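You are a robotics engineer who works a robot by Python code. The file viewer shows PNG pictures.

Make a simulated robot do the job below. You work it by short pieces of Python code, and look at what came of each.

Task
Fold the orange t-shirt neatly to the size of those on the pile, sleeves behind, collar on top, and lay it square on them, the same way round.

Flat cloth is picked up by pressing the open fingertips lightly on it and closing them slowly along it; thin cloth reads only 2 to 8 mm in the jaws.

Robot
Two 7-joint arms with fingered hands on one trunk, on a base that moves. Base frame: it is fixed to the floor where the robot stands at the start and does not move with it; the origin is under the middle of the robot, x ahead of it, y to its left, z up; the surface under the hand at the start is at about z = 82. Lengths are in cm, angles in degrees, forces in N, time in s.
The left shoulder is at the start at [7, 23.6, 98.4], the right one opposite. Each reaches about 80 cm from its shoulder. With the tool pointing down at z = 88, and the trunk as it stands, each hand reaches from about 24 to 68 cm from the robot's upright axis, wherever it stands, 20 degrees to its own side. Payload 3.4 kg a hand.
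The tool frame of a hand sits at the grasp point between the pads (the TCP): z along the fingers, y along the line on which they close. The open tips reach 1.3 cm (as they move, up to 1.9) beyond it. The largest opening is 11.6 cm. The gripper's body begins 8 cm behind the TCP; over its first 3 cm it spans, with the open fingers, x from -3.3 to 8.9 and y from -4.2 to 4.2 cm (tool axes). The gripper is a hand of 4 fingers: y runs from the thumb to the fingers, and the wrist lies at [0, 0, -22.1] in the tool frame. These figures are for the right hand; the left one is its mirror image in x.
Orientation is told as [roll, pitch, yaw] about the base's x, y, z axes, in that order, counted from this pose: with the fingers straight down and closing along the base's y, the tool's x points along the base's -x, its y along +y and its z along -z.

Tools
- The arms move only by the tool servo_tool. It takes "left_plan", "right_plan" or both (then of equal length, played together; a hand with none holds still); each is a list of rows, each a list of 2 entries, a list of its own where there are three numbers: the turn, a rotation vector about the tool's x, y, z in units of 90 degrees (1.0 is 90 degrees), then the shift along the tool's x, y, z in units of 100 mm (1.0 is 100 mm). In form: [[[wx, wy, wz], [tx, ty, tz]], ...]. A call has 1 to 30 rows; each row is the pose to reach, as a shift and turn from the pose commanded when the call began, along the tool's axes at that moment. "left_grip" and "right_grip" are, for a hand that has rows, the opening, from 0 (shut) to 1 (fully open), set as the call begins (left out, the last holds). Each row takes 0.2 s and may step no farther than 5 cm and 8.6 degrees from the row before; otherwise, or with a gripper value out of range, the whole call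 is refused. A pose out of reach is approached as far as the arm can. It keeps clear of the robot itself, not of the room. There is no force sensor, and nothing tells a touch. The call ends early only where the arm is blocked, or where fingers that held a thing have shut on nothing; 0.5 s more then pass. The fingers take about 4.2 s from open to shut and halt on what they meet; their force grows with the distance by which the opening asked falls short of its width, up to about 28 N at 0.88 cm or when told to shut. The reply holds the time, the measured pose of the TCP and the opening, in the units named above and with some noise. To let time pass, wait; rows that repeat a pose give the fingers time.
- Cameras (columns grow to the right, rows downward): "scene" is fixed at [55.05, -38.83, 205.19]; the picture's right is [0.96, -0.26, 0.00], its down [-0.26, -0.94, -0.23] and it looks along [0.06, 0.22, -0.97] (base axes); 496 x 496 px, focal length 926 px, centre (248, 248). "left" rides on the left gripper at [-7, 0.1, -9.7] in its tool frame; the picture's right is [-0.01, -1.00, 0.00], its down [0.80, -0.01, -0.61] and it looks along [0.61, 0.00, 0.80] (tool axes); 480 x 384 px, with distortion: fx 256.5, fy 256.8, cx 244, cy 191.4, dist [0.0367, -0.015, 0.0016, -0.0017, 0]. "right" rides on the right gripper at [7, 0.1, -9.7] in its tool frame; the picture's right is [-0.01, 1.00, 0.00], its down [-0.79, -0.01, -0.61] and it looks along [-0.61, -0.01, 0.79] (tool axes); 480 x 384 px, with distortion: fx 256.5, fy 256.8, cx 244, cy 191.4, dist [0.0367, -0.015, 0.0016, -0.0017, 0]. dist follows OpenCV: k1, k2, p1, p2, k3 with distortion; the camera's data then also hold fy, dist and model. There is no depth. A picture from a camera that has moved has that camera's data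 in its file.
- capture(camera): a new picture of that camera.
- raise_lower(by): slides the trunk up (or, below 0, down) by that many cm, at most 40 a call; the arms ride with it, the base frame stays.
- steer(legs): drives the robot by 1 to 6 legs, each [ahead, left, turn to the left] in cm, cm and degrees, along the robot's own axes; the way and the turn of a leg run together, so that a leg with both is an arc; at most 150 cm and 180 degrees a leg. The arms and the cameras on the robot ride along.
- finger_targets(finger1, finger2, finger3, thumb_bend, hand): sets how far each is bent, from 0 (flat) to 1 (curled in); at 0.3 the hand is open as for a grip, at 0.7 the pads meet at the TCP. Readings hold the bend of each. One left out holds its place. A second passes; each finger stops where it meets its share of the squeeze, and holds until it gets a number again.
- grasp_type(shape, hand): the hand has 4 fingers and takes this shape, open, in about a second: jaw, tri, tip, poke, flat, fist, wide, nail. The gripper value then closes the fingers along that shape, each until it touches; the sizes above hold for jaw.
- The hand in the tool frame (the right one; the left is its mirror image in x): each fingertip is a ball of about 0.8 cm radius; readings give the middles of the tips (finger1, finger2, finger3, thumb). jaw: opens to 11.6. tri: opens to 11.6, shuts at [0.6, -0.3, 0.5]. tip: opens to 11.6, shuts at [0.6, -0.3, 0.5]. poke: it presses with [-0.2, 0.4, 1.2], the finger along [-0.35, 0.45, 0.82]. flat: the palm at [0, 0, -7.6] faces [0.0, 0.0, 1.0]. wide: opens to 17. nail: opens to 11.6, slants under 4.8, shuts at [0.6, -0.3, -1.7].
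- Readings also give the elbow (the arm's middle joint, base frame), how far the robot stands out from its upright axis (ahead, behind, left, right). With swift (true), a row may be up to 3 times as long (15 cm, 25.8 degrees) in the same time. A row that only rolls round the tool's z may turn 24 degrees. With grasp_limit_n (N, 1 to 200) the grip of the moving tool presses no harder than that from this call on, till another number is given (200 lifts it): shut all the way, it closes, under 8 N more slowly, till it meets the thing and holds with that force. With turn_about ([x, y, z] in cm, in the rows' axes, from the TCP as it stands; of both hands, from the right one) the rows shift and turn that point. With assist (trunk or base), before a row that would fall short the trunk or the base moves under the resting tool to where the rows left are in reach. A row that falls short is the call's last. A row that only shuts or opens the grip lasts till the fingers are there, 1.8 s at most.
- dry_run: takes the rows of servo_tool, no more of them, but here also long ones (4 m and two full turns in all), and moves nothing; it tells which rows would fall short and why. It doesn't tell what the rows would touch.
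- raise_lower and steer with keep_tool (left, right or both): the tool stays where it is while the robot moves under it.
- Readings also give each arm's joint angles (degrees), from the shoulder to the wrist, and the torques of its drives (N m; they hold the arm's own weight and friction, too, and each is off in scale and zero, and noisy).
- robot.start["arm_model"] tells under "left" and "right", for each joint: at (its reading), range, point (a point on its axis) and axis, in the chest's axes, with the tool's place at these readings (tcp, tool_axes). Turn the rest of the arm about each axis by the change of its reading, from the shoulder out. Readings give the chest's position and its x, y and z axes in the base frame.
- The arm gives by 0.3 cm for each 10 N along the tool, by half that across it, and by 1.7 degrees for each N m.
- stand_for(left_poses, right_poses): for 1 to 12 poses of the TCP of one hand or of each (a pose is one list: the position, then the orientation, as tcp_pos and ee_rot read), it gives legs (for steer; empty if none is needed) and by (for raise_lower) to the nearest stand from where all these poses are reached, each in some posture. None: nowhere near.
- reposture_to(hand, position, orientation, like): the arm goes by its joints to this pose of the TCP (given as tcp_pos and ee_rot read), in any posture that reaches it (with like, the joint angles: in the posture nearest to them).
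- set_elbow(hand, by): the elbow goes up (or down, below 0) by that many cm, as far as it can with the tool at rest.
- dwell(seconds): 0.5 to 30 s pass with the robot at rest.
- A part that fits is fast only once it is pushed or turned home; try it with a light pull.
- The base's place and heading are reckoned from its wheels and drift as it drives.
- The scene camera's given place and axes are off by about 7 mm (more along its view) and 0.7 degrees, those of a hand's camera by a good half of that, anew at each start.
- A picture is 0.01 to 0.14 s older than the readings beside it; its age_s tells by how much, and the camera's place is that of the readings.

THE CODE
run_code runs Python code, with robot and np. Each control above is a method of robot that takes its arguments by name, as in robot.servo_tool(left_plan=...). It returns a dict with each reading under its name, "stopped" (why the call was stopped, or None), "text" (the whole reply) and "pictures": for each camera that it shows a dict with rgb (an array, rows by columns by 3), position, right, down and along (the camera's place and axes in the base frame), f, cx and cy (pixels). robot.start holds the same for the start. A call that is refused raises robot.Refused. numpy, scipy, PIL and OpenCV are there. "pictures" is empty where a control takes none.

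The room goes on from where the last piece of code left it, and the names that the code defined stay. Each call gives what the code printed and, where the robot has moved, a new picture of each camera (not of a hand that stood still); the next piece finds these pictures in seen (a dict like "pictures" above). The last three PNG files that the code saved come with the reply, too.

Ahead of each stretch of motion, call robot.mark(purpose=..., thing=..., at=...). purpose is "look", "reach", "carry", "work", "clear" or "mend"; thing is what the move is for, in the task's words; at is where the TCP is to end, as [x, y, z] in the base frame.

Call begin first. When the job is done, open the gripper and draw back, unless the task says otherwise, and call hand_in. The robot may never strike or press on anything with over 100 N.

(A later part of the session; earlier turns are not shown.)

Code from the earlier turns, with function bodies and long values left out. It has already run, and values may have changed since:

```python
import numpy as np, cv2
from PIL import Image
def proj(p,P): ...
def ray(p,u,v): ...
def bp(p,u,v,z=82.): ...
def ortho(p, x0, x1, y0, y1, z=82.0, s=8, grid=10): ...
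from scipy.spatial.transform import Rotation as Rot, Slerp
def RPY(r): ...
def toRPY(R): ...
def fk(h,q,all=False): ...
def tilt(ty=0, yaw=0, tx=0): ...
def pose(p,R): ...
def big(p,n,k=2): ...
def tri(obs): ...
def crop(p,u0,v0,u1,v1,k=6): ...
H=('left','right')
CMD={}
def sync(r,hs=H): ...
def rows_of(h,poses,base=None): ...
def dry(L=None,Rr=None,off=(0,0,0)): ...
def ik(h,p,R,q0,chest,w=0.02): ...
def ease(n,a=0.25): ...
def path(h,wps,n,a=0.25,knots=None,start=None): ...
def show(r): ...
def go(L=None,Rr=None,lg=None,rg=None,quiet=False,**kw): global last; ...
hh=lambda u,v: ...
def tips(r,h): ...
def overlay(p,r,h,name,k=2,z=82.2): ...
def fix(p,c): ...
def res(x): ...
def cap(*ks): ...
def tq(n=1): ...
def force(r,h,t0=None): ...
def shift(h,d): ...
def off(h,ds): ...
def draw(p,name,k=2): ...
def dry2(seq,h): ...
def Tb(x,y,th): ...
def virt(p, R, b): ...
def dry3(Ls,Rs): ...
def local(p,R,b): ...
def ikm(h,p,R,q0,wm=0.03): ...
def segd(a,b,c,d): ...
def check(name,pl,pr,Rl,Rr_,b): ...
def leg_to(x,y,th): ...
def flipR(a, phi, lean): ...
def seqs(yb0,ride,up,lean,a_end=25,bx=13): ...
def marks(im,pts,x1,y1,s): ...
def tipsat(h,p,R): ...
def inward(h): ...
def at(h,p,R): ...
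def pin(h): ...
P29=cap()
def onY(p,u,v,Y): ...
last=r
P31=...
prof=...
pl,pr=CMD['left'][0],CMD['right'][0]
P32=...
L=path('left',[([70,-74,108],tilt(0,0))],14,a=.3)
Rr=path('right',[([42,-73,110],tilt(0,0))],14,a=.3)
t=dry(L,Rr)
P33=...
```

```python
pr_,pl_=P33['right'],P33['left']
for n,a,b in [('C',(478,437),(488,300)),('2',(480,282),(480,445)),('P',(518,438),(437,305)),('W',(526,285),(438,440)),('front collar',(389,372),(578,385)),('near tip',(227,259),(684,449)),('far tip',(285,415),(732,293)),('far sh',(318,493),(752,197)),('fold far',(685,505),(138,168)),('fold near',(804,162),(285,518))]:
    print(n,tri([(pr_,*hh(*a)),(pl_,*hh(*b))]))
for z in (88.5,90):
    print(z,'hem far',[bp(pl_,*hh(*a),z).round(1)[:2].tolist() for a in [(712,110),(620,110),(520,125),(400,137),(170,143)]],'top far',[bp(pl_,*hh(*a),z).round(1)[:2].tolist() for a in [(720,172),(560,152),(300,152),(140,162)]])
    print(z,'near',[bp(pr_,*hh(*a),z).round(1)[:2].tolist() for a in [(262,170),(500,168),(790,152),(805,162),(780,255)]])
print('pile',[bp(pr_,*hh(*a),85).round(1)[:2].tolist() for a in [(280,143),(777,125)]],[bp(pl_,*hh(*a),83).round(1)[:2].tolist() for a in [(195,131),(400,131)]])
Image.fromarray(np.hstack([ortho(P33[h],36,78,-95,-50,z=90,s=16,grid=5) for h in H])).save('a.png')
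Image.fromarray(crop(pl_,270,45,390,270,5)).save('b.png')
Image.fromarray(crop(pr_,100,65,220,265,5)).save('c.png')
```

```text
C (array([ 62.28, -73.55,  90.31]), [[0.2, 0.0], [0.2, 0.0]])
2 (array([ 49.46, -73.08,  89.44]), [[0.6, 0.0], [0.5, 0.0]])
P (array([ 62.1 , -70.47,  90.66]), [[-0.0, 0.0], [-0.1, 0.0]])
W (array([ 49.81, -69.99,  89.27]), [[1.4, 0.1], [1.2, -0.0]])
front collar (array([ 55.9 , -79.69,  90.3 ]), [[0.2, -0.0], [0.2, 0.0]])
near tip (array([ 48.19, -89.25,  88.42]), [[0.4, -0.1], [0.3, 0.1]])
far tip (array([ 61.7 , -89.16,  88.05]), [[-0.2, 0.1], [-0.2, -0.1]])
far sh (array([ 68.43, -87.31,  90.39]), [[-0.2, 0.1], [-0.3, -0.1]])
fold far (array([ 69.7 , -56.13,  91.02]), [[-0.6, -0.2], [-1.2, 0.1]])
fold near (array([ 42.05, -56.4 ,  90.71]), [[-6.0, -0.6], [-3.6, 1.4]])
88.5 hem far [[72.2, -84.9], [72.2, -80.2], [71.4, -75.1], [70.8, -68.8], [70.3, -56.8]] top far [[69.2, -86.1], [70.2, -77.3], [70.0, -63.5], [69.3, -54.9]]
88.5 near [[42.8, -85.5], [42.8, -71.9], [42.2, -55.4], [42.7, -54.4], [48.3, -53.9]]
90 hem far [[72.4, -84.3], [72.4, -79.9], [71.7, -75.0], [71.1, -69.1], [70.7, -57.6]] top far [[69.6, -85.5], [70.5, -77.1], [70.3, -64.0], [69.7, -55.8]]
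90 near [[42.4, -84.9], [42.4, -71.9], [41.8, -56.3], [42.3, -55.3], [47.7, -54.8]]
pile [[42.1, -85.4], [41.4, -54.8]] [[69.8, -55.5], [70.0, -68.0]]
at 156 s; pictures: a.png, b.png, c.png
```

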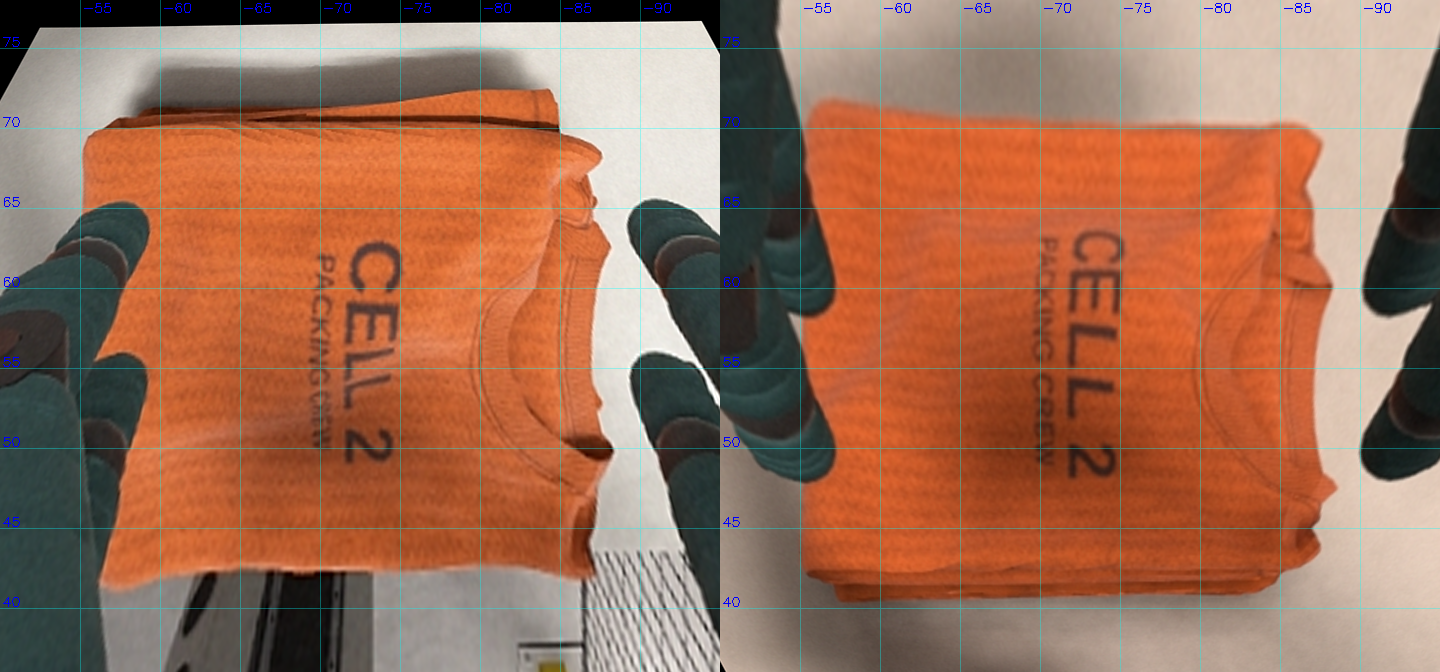

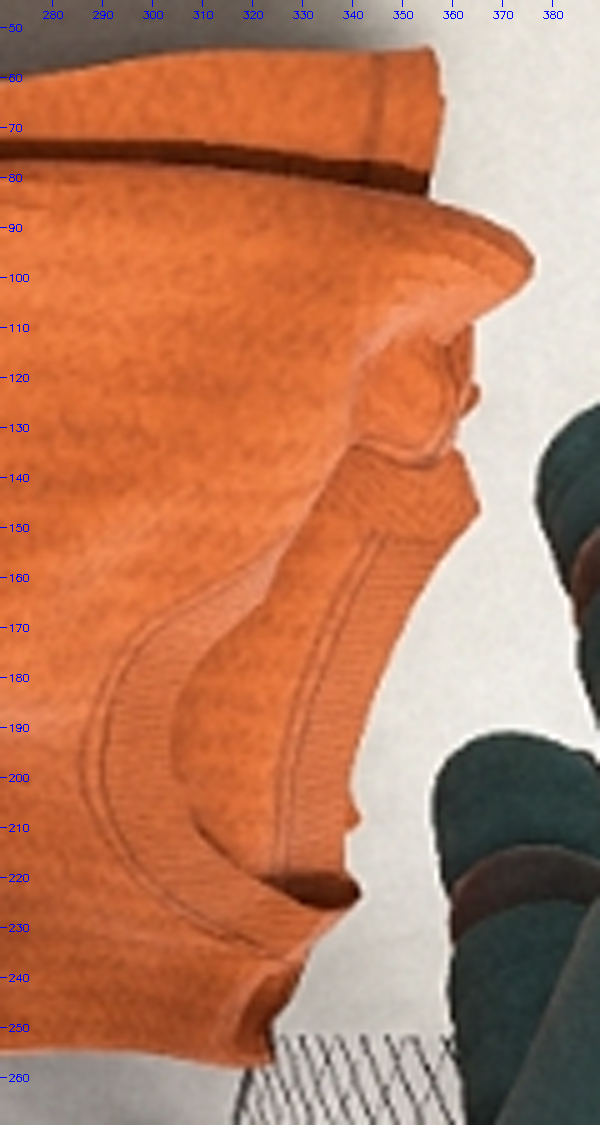

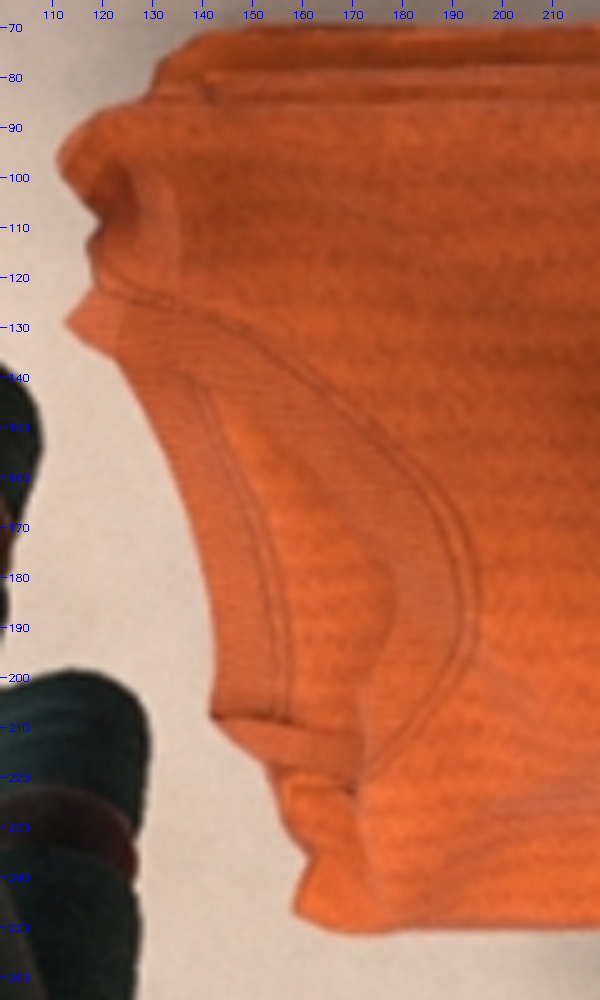

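```python
robot.mark(purpose="work",thing="far hem corner of the orange t-shirt, tucked in",at=[72.9,-80.8,88.9])
R_=tilt(0,0)
L=path('left',[([75.8,-80.2,95],R_),([76,-80.8,89.6],R_),([75.6,-80.8,88.9],R_)],14,a=.25,knots=[0,.62,.93,1])
t=dry(L,None); print(t)
if t.startswith('every'):
    r=go(L,None,3.6,quiet=True); print(r['left_tcp_pos'],r['left_finger_gap'])
    P34=cap()
    overlay(P34['left'],last,'left','a.png',z=88.3)
    big(P34['right'],'b.png')
    print(tri([(P33['left'],*hh(712,110)),(P29['left'],*hh(825,72)),(P31['left'],*hh(646,37))]))
```

```text
every row is in reach
left fingertips at the last pose, as now bent (base frame): [[77.5, -74.2, 88.4], [73.7, -74.2, 88.4], [73.7, -87.4, 88.5], [77.5, -87.4, 88.4]]
[75.61, -80.77, 88.9] 3.57
(array([ 72.06, -85.17,  87.89]), [[0.4, 0.2], [-1.2, -0.0], [0.5, -0.7]])
at 159 s; pictures: scene, left, a.png, b.png
```

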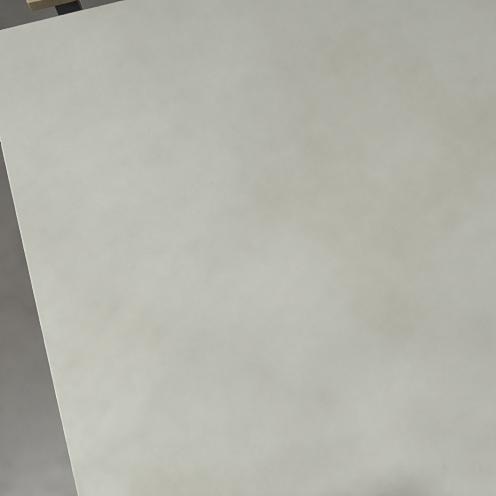

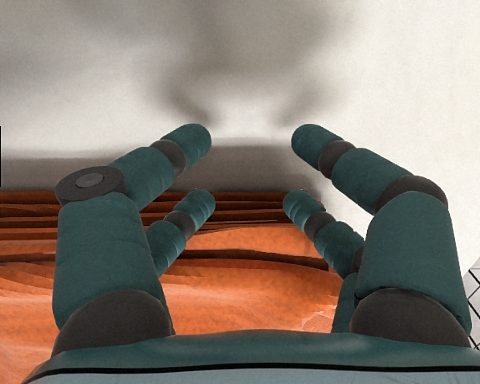

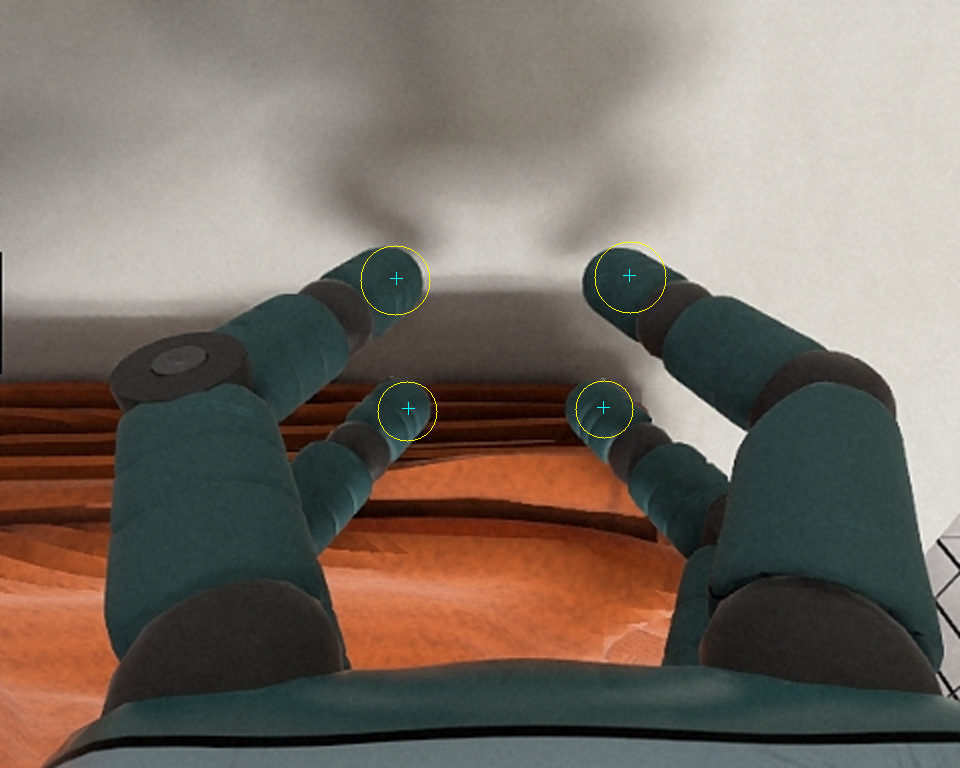

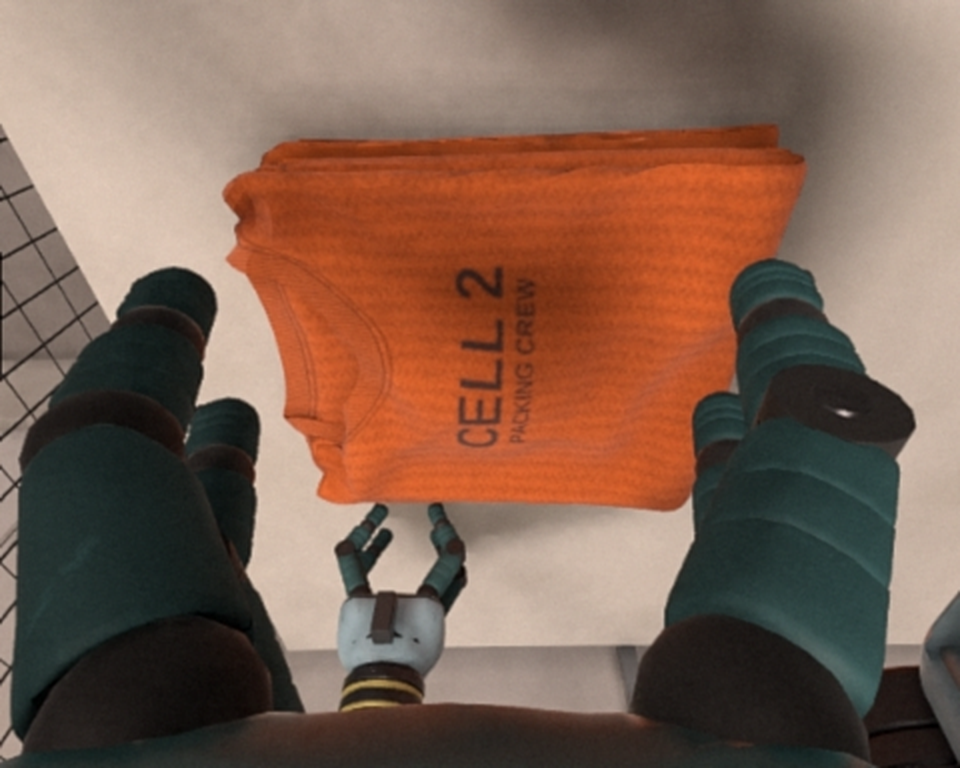

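```python
print(tri([(P34['left'],*hh(520,447)),(P33['left'],*hh(632,110))]))
L=path('left',[([75.2,-80.8,88.3],R_),([73.05,-80.8,88.4],R_)],8,a=.3,knots=[0,.25,1])
t0=tq(); r=go(L,None,quiet=True); print(r['left_tcp_pos'],force(r,'left',t0['left']))
P35a=cap('left')
L=path('left',[([73.9,-80.8,88.8],R_),([73.6,-81,93],R_),([68.5,-82.5,96.5],tilt(0,5,6))],10,a=.25)
r=go(L,None,quiet=True); print(r['left_tcp_pos'])
P35=cap('left','right')
big(P35a['left'],'a.png'); big(P35['left'],'b.png')
Image.fromarray(ortho(P35['left'],50,78,-95,-65,z=88.5,s=28,grid=5)).save('c.png')
```

```text
(array([ 72.05, -81.08,  88.04]), [[-2.6, -0.9], [1.5, 0.4]])
[73.07, -80.75, 88.41] [ 2.3  1.4 -1. ]
[68.46, -82.45, 96.53]
at 163 s; pictures: scene, left, a.png, b.png, c.png
```

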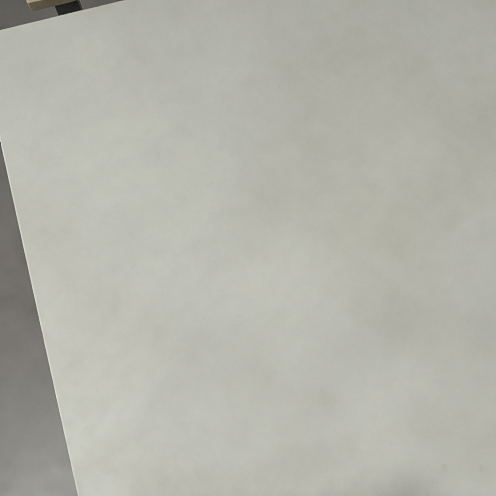

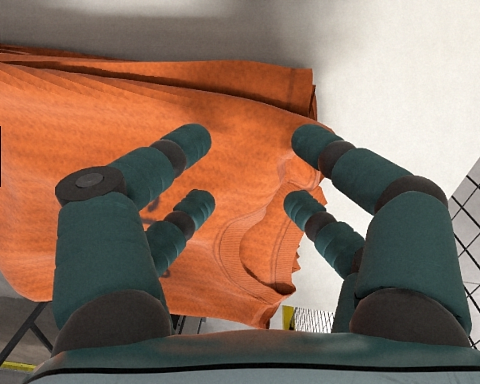

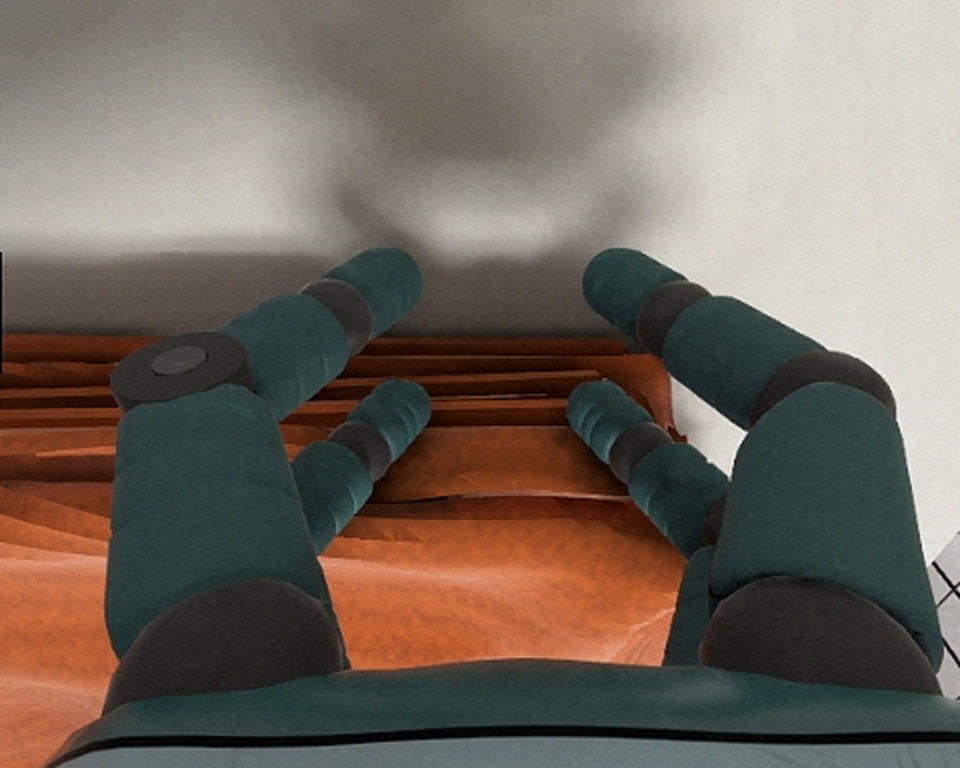

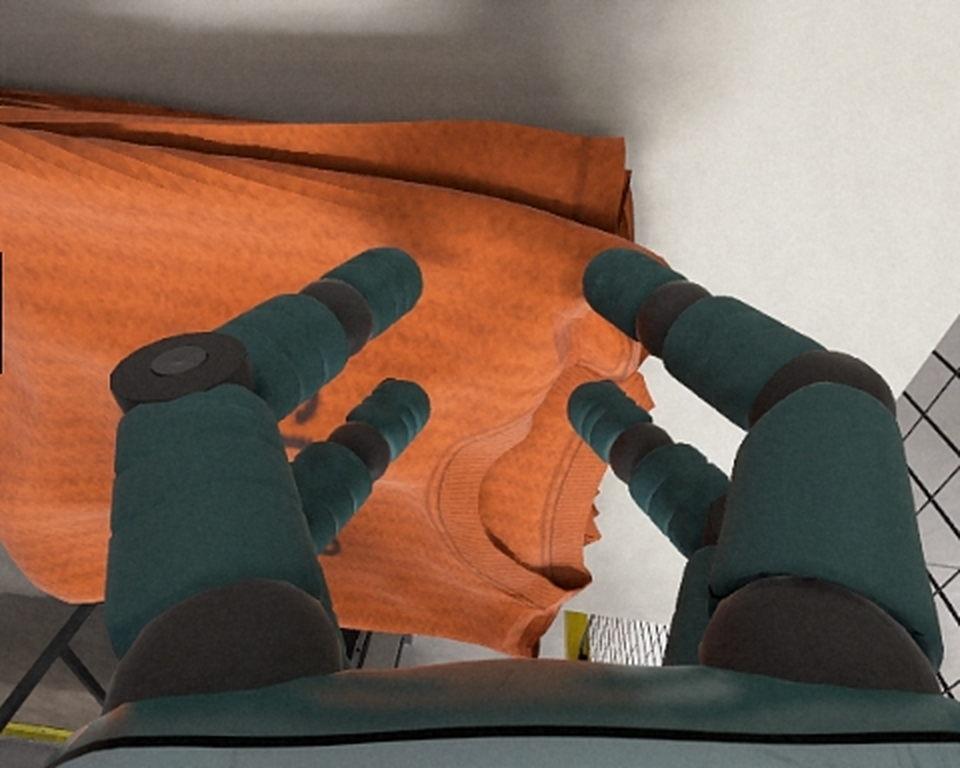

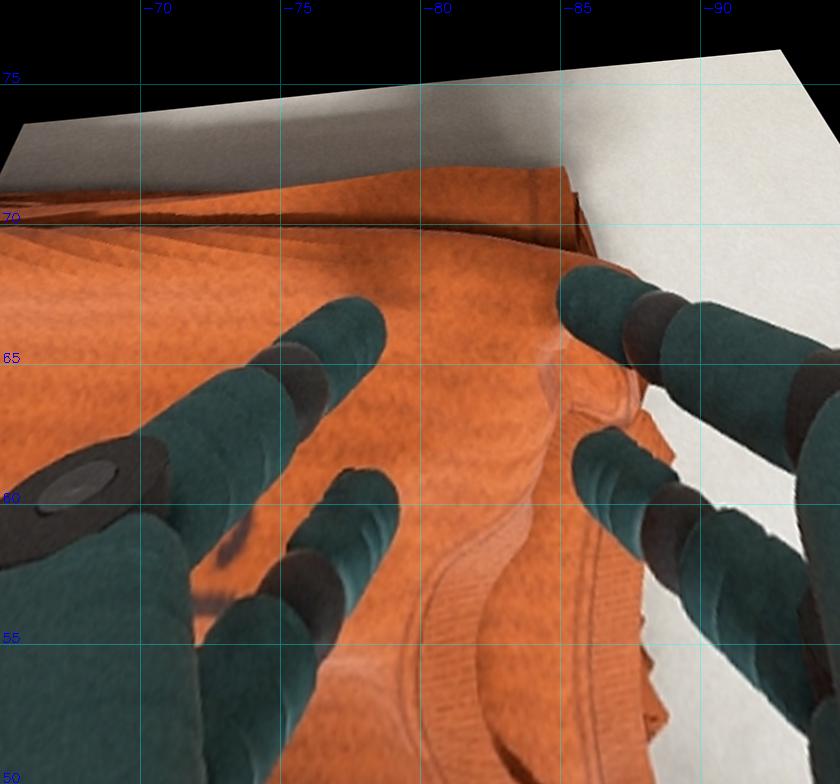

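```python
Image.fromarray(crop(P35['left'],240,130,340,250,8)).save('a.png')
for n,o in dict(seamcorner=[(P33['left'],357,137.5),(P33['right'],153,220),(P35['left'],314,187)],pleat=[(P33['left'],340,133.5),(P35['left'],283,183),(P33['right'],170,222)],tip=[(P33['left'],365.5,146),(P33['right'],142,207),(P35['left'],327,201)]).items(): print(n,tri(o))
R_=Rot.from_euler('y',-14,degrees=True).as_matrix()@tilt(0,0,14)
T=np.array(last['left_fingertips'])@R_.T; print(T.round(2))
```

```text
seamcorner (array([ 63.47, -87.41,  89.09]), [[1.6, -0.7], [0.7, -0.4], [-0.8, 1.0]])
pleat (array([ 63.88, -84.88,  89.34]), [[-1.0, 1.0], [0.4, -1.5], [-0.5, 0.3]])
tip (array([ 61.66, -89.19,  88.04]), [[0.1, 0.4], [-0.1, 0.1], [-0.4, -0.8]])
[[ 1.72  2.61  0.57]
 [-1.93  2.67 -0.29]
 [-1.55 -2.41 -1.55]
 [ 2.16 -2.43 -0.6 ]]
at 163 s; pictures: a.png
```

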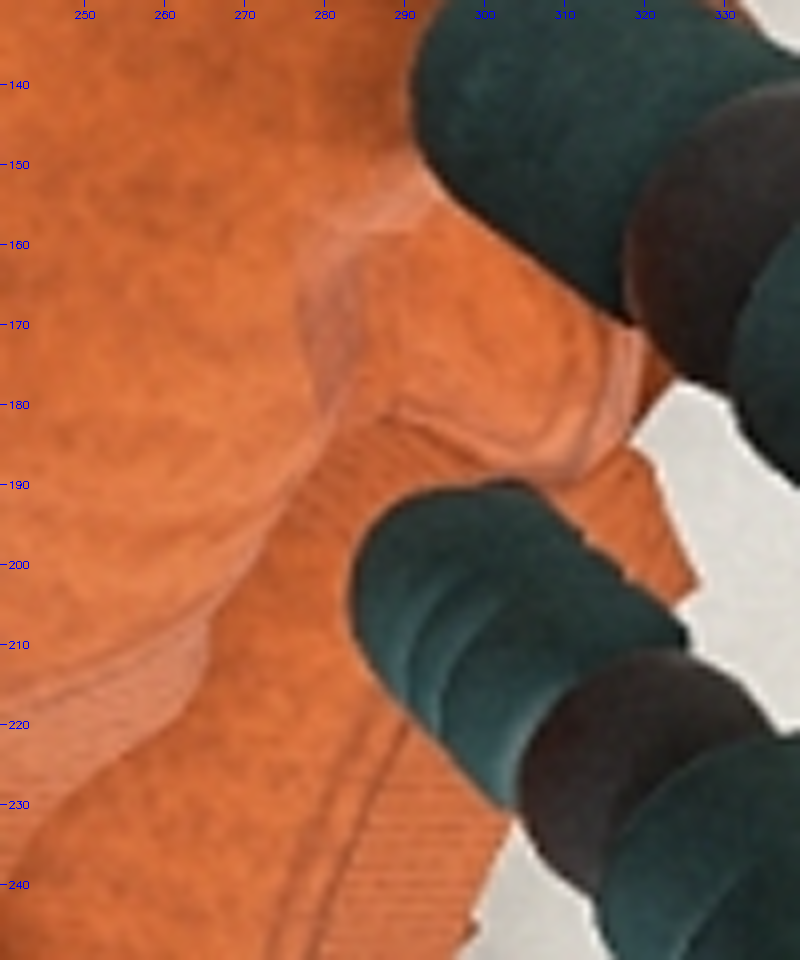

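```python
R_=Rot.from_euler('y',-14,degrees=True).as_matrix()@tilt(0,0,24)
G=5.5; ft=np.array([[-1.9,1,.5],[1.9,1,.5],[1.9,-1,.5],[-1.9,-1,.5]]); ft[:,1]*=(G+1.6)/2
T=ft@R_.T; print(T.round(2)); o=T[2]
L=path('left',[(np.array([62.2,-87.3,91.5])-o,R_),(np.array([62.2,-87.3,88.85])-o,R_)],10,a=.35,knots=[0,.7,1])
t=dry(L,None); print(t)
if t.startswith('every'):
    robot.mark(purpose="work",thing="collar of the orange t-shirt, smoothed out",at=(np.array([63.3,-89.1,88.85])-o).tolist())
    r=go(L,None,G,quiet=True); print(r['left_tcp_pos'],CMD['left'][0],tips(r,'left').round(2),r['left_joint torques'])
    P36=cap('left','right'); big(P36['left'],'a.png'); Image.fromarray(crop(P36['right'],110,170,220,280,8)).save('b.png')
```

```text
[[ 1.6   3.45  1.42]
 [-2.08  3.45  0.5 ]
 [-1.38 -3.04 -2.3 ]
 [ 2.3  -3.04 -1.38]]
every row is in reach
left fingertips at the last pose, as now bent (base frame): [[65.3, -81.6, 92.2], [61.6, -81.6, 91.3], [62.1, -86.4, 89.2], [65.8, -86.4, 90.1]]
[63.52, -84.28, 91.28] [ 63.58374388 -84.26028195  91.15388086] [[ 65.21 -80.9   92.65]
 [ 61.53 -80.85  91.76]
 [ 62.05 -87.22  89.19]
 [ 65.8  -87.25  89.91]] [9.78, -0.44, 5.28, 0.08, -0.17, 0.2, -0.02]
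at 166 s; pictures: scene, left, a.png, b.png
```

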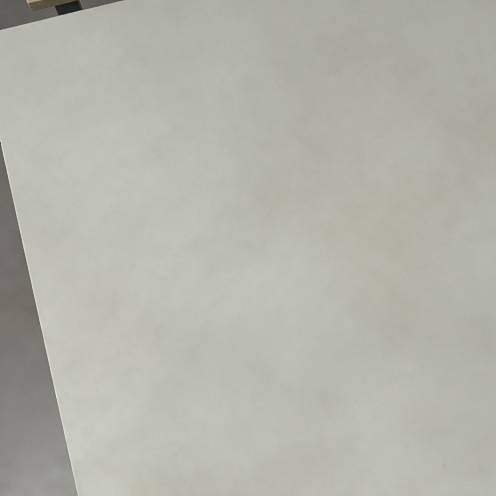

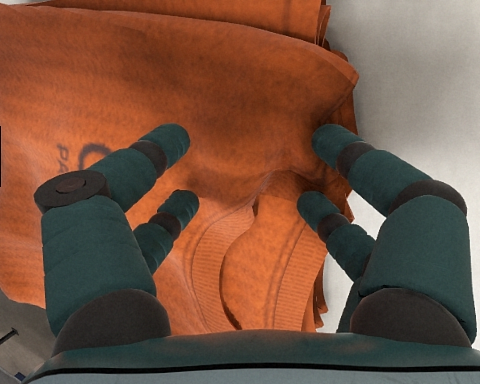

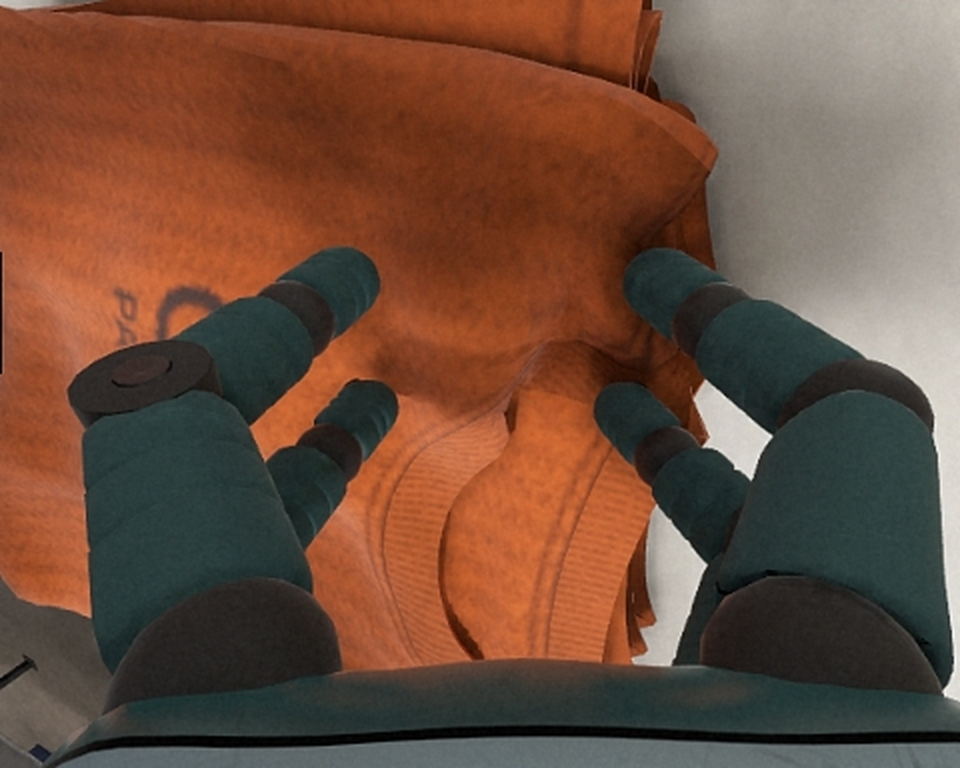

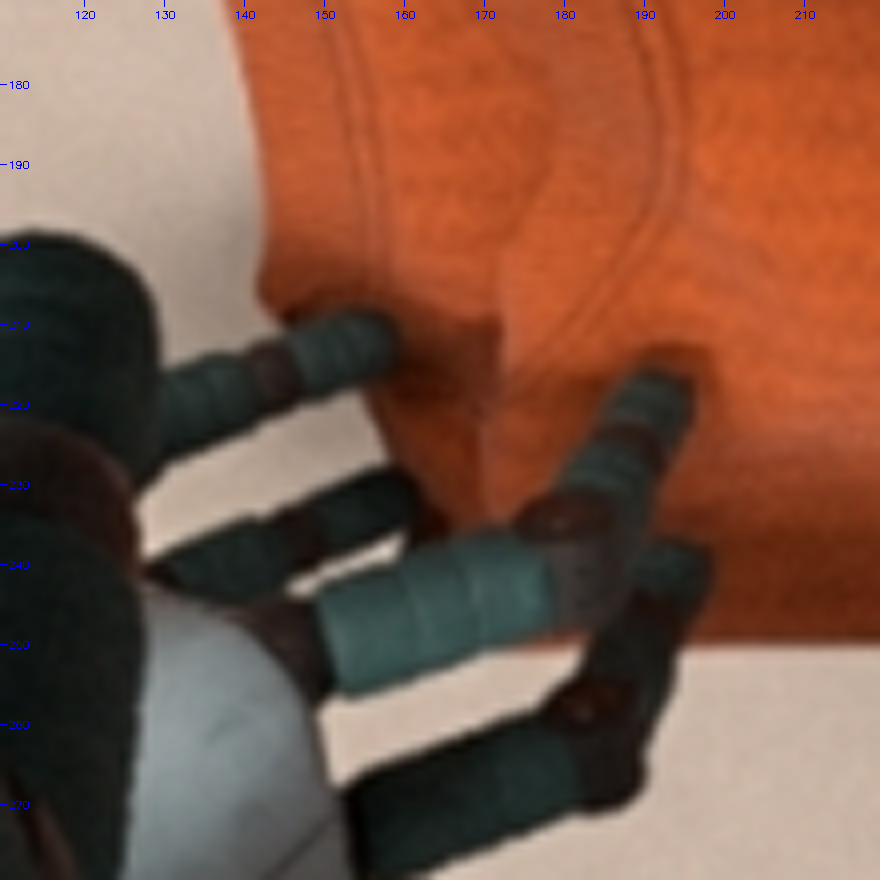

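```python
r=go(off('left',[[.15,-.25,.05],[.45,-.75,.05],[.8,-1.35,.05],[1.1,-1.85,.05],[1.2,-2.0,.3],[1.2,-2.0,1.5],[1.2,-1.6,3.5]]),None,quiet=True); print(r['left_tcp_pos'])
robot.mark(purpose="clear",thing="orange t-shirt on the pile",at=[70,-74,110])
L=path('left',[([70,-74,110],tilt(0,0))],10,a=.3)
r=go(L,None,11.6)
P37=cap()
big(P37['left'],'a.png'); big(P37['right'],'b.png')
Image.fromarray(np.hstack([ortho(P37[h],36,78,-95,-50,z=89.6,s=16,grid=5) for h in H])).save('c.png')
```

```text
[64.71, -85.84, 94.63]
t 170.0 stopped None
left [69.97, -73.91, 110.0] [-0.1, 0.1, 0.1] cmd [ 70. -74. 110.] gap 11.56 bend [0.3, 0.3, 0.3, 0.25] 
   q [123.8, 54.3, -100.5, 85.6, -71.6, 108.3, -19.6] tq [9.69, -3.66, 6.5, -0.44, -0.26, 0.04, 0.0] 
   tips [[-1.91, 6.57, 0.48], [1.94, 6.48, 0.49], [1.9, -6.65, 0.53], [-1.87, -6.72, 0.51]]
right [41.98, -72.91, 109.97] [-0.1, -0.2, -0.2] cmd [ 42. -73. 110.] gap 11.61 bend [0.3, 0.3, 0.3, 0.28] 
   q [150.7, -11.9, -100.6, 83.4, -27.4, 80.3, 135.6] tq [6.63, 6.39, 2.44, -4.87, 0.01, 0.15, -0.06] 
   tips [[1.93, 6.64, 0.58], [-1.87, 6.59, 0.52], [-1.92, -6.58, 0.5], [1.84, -6.6, 0.53]]
base [12.31, -68.91, -37.9] chest [12.94, -69.08, 112.14]
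at 170 s; pictures: scene, left, a.png, b.png, c.png
```

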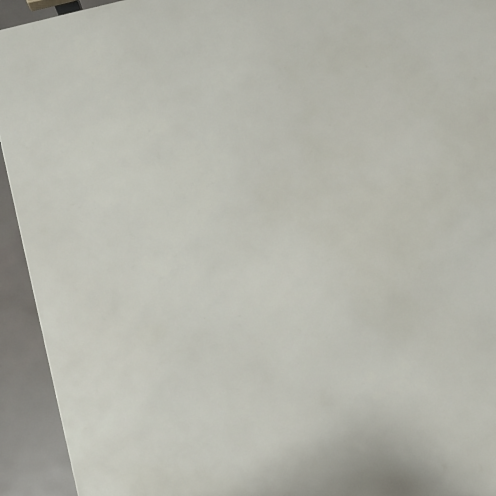

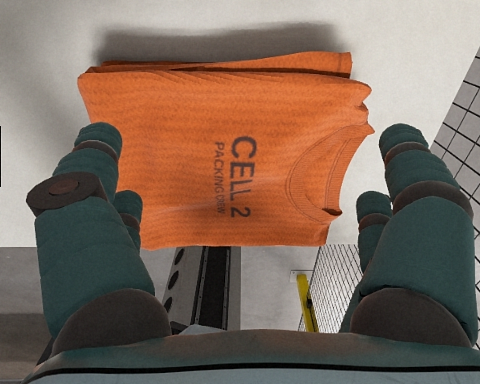

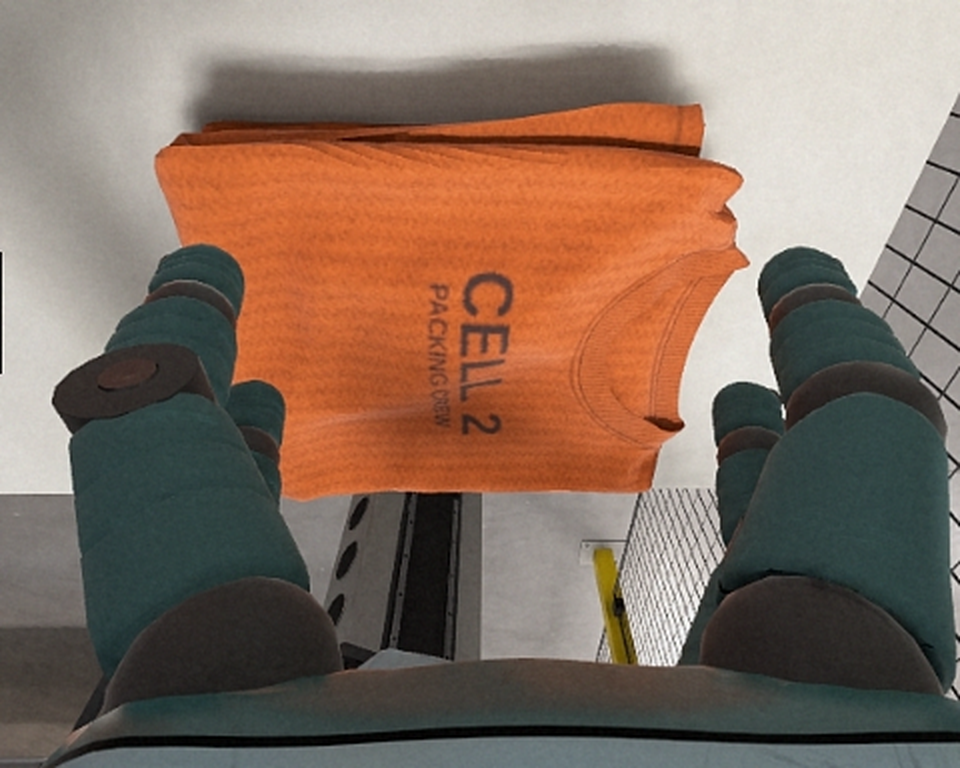

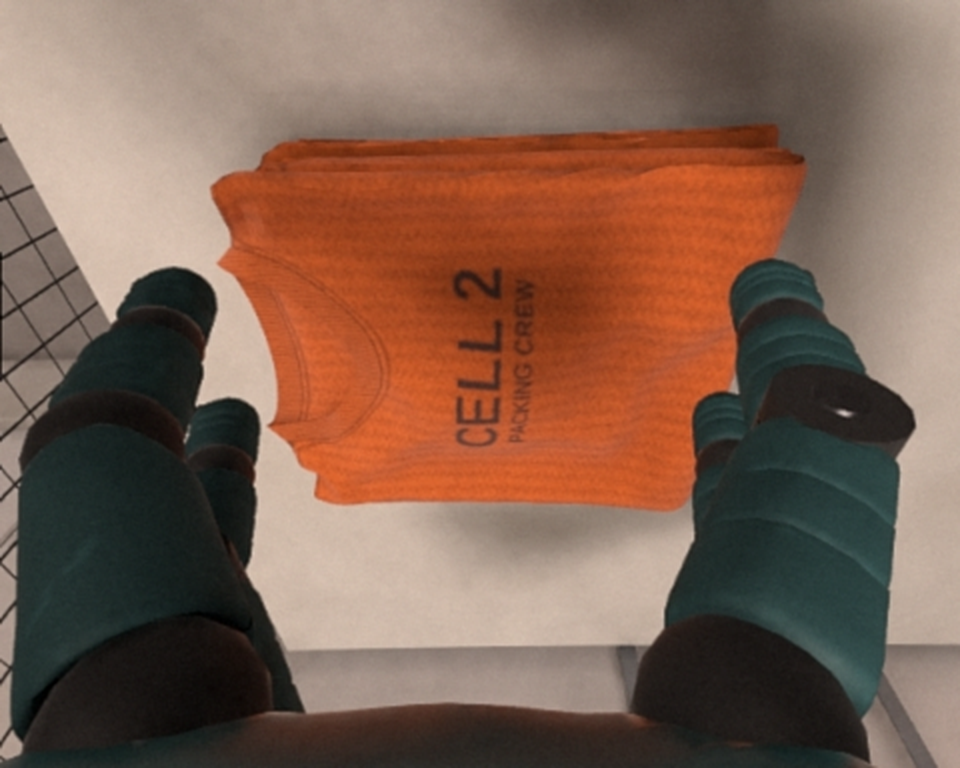

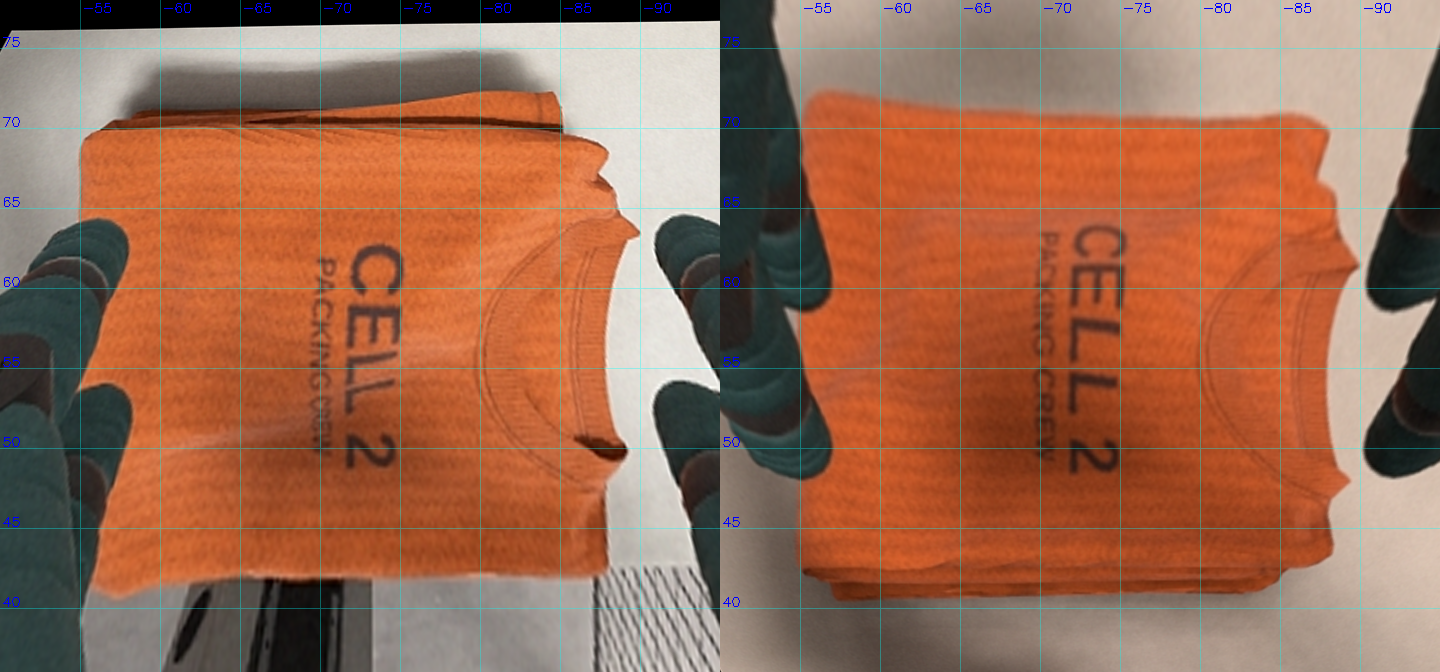

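Request:
hand_in()

```text
Handed in.
```

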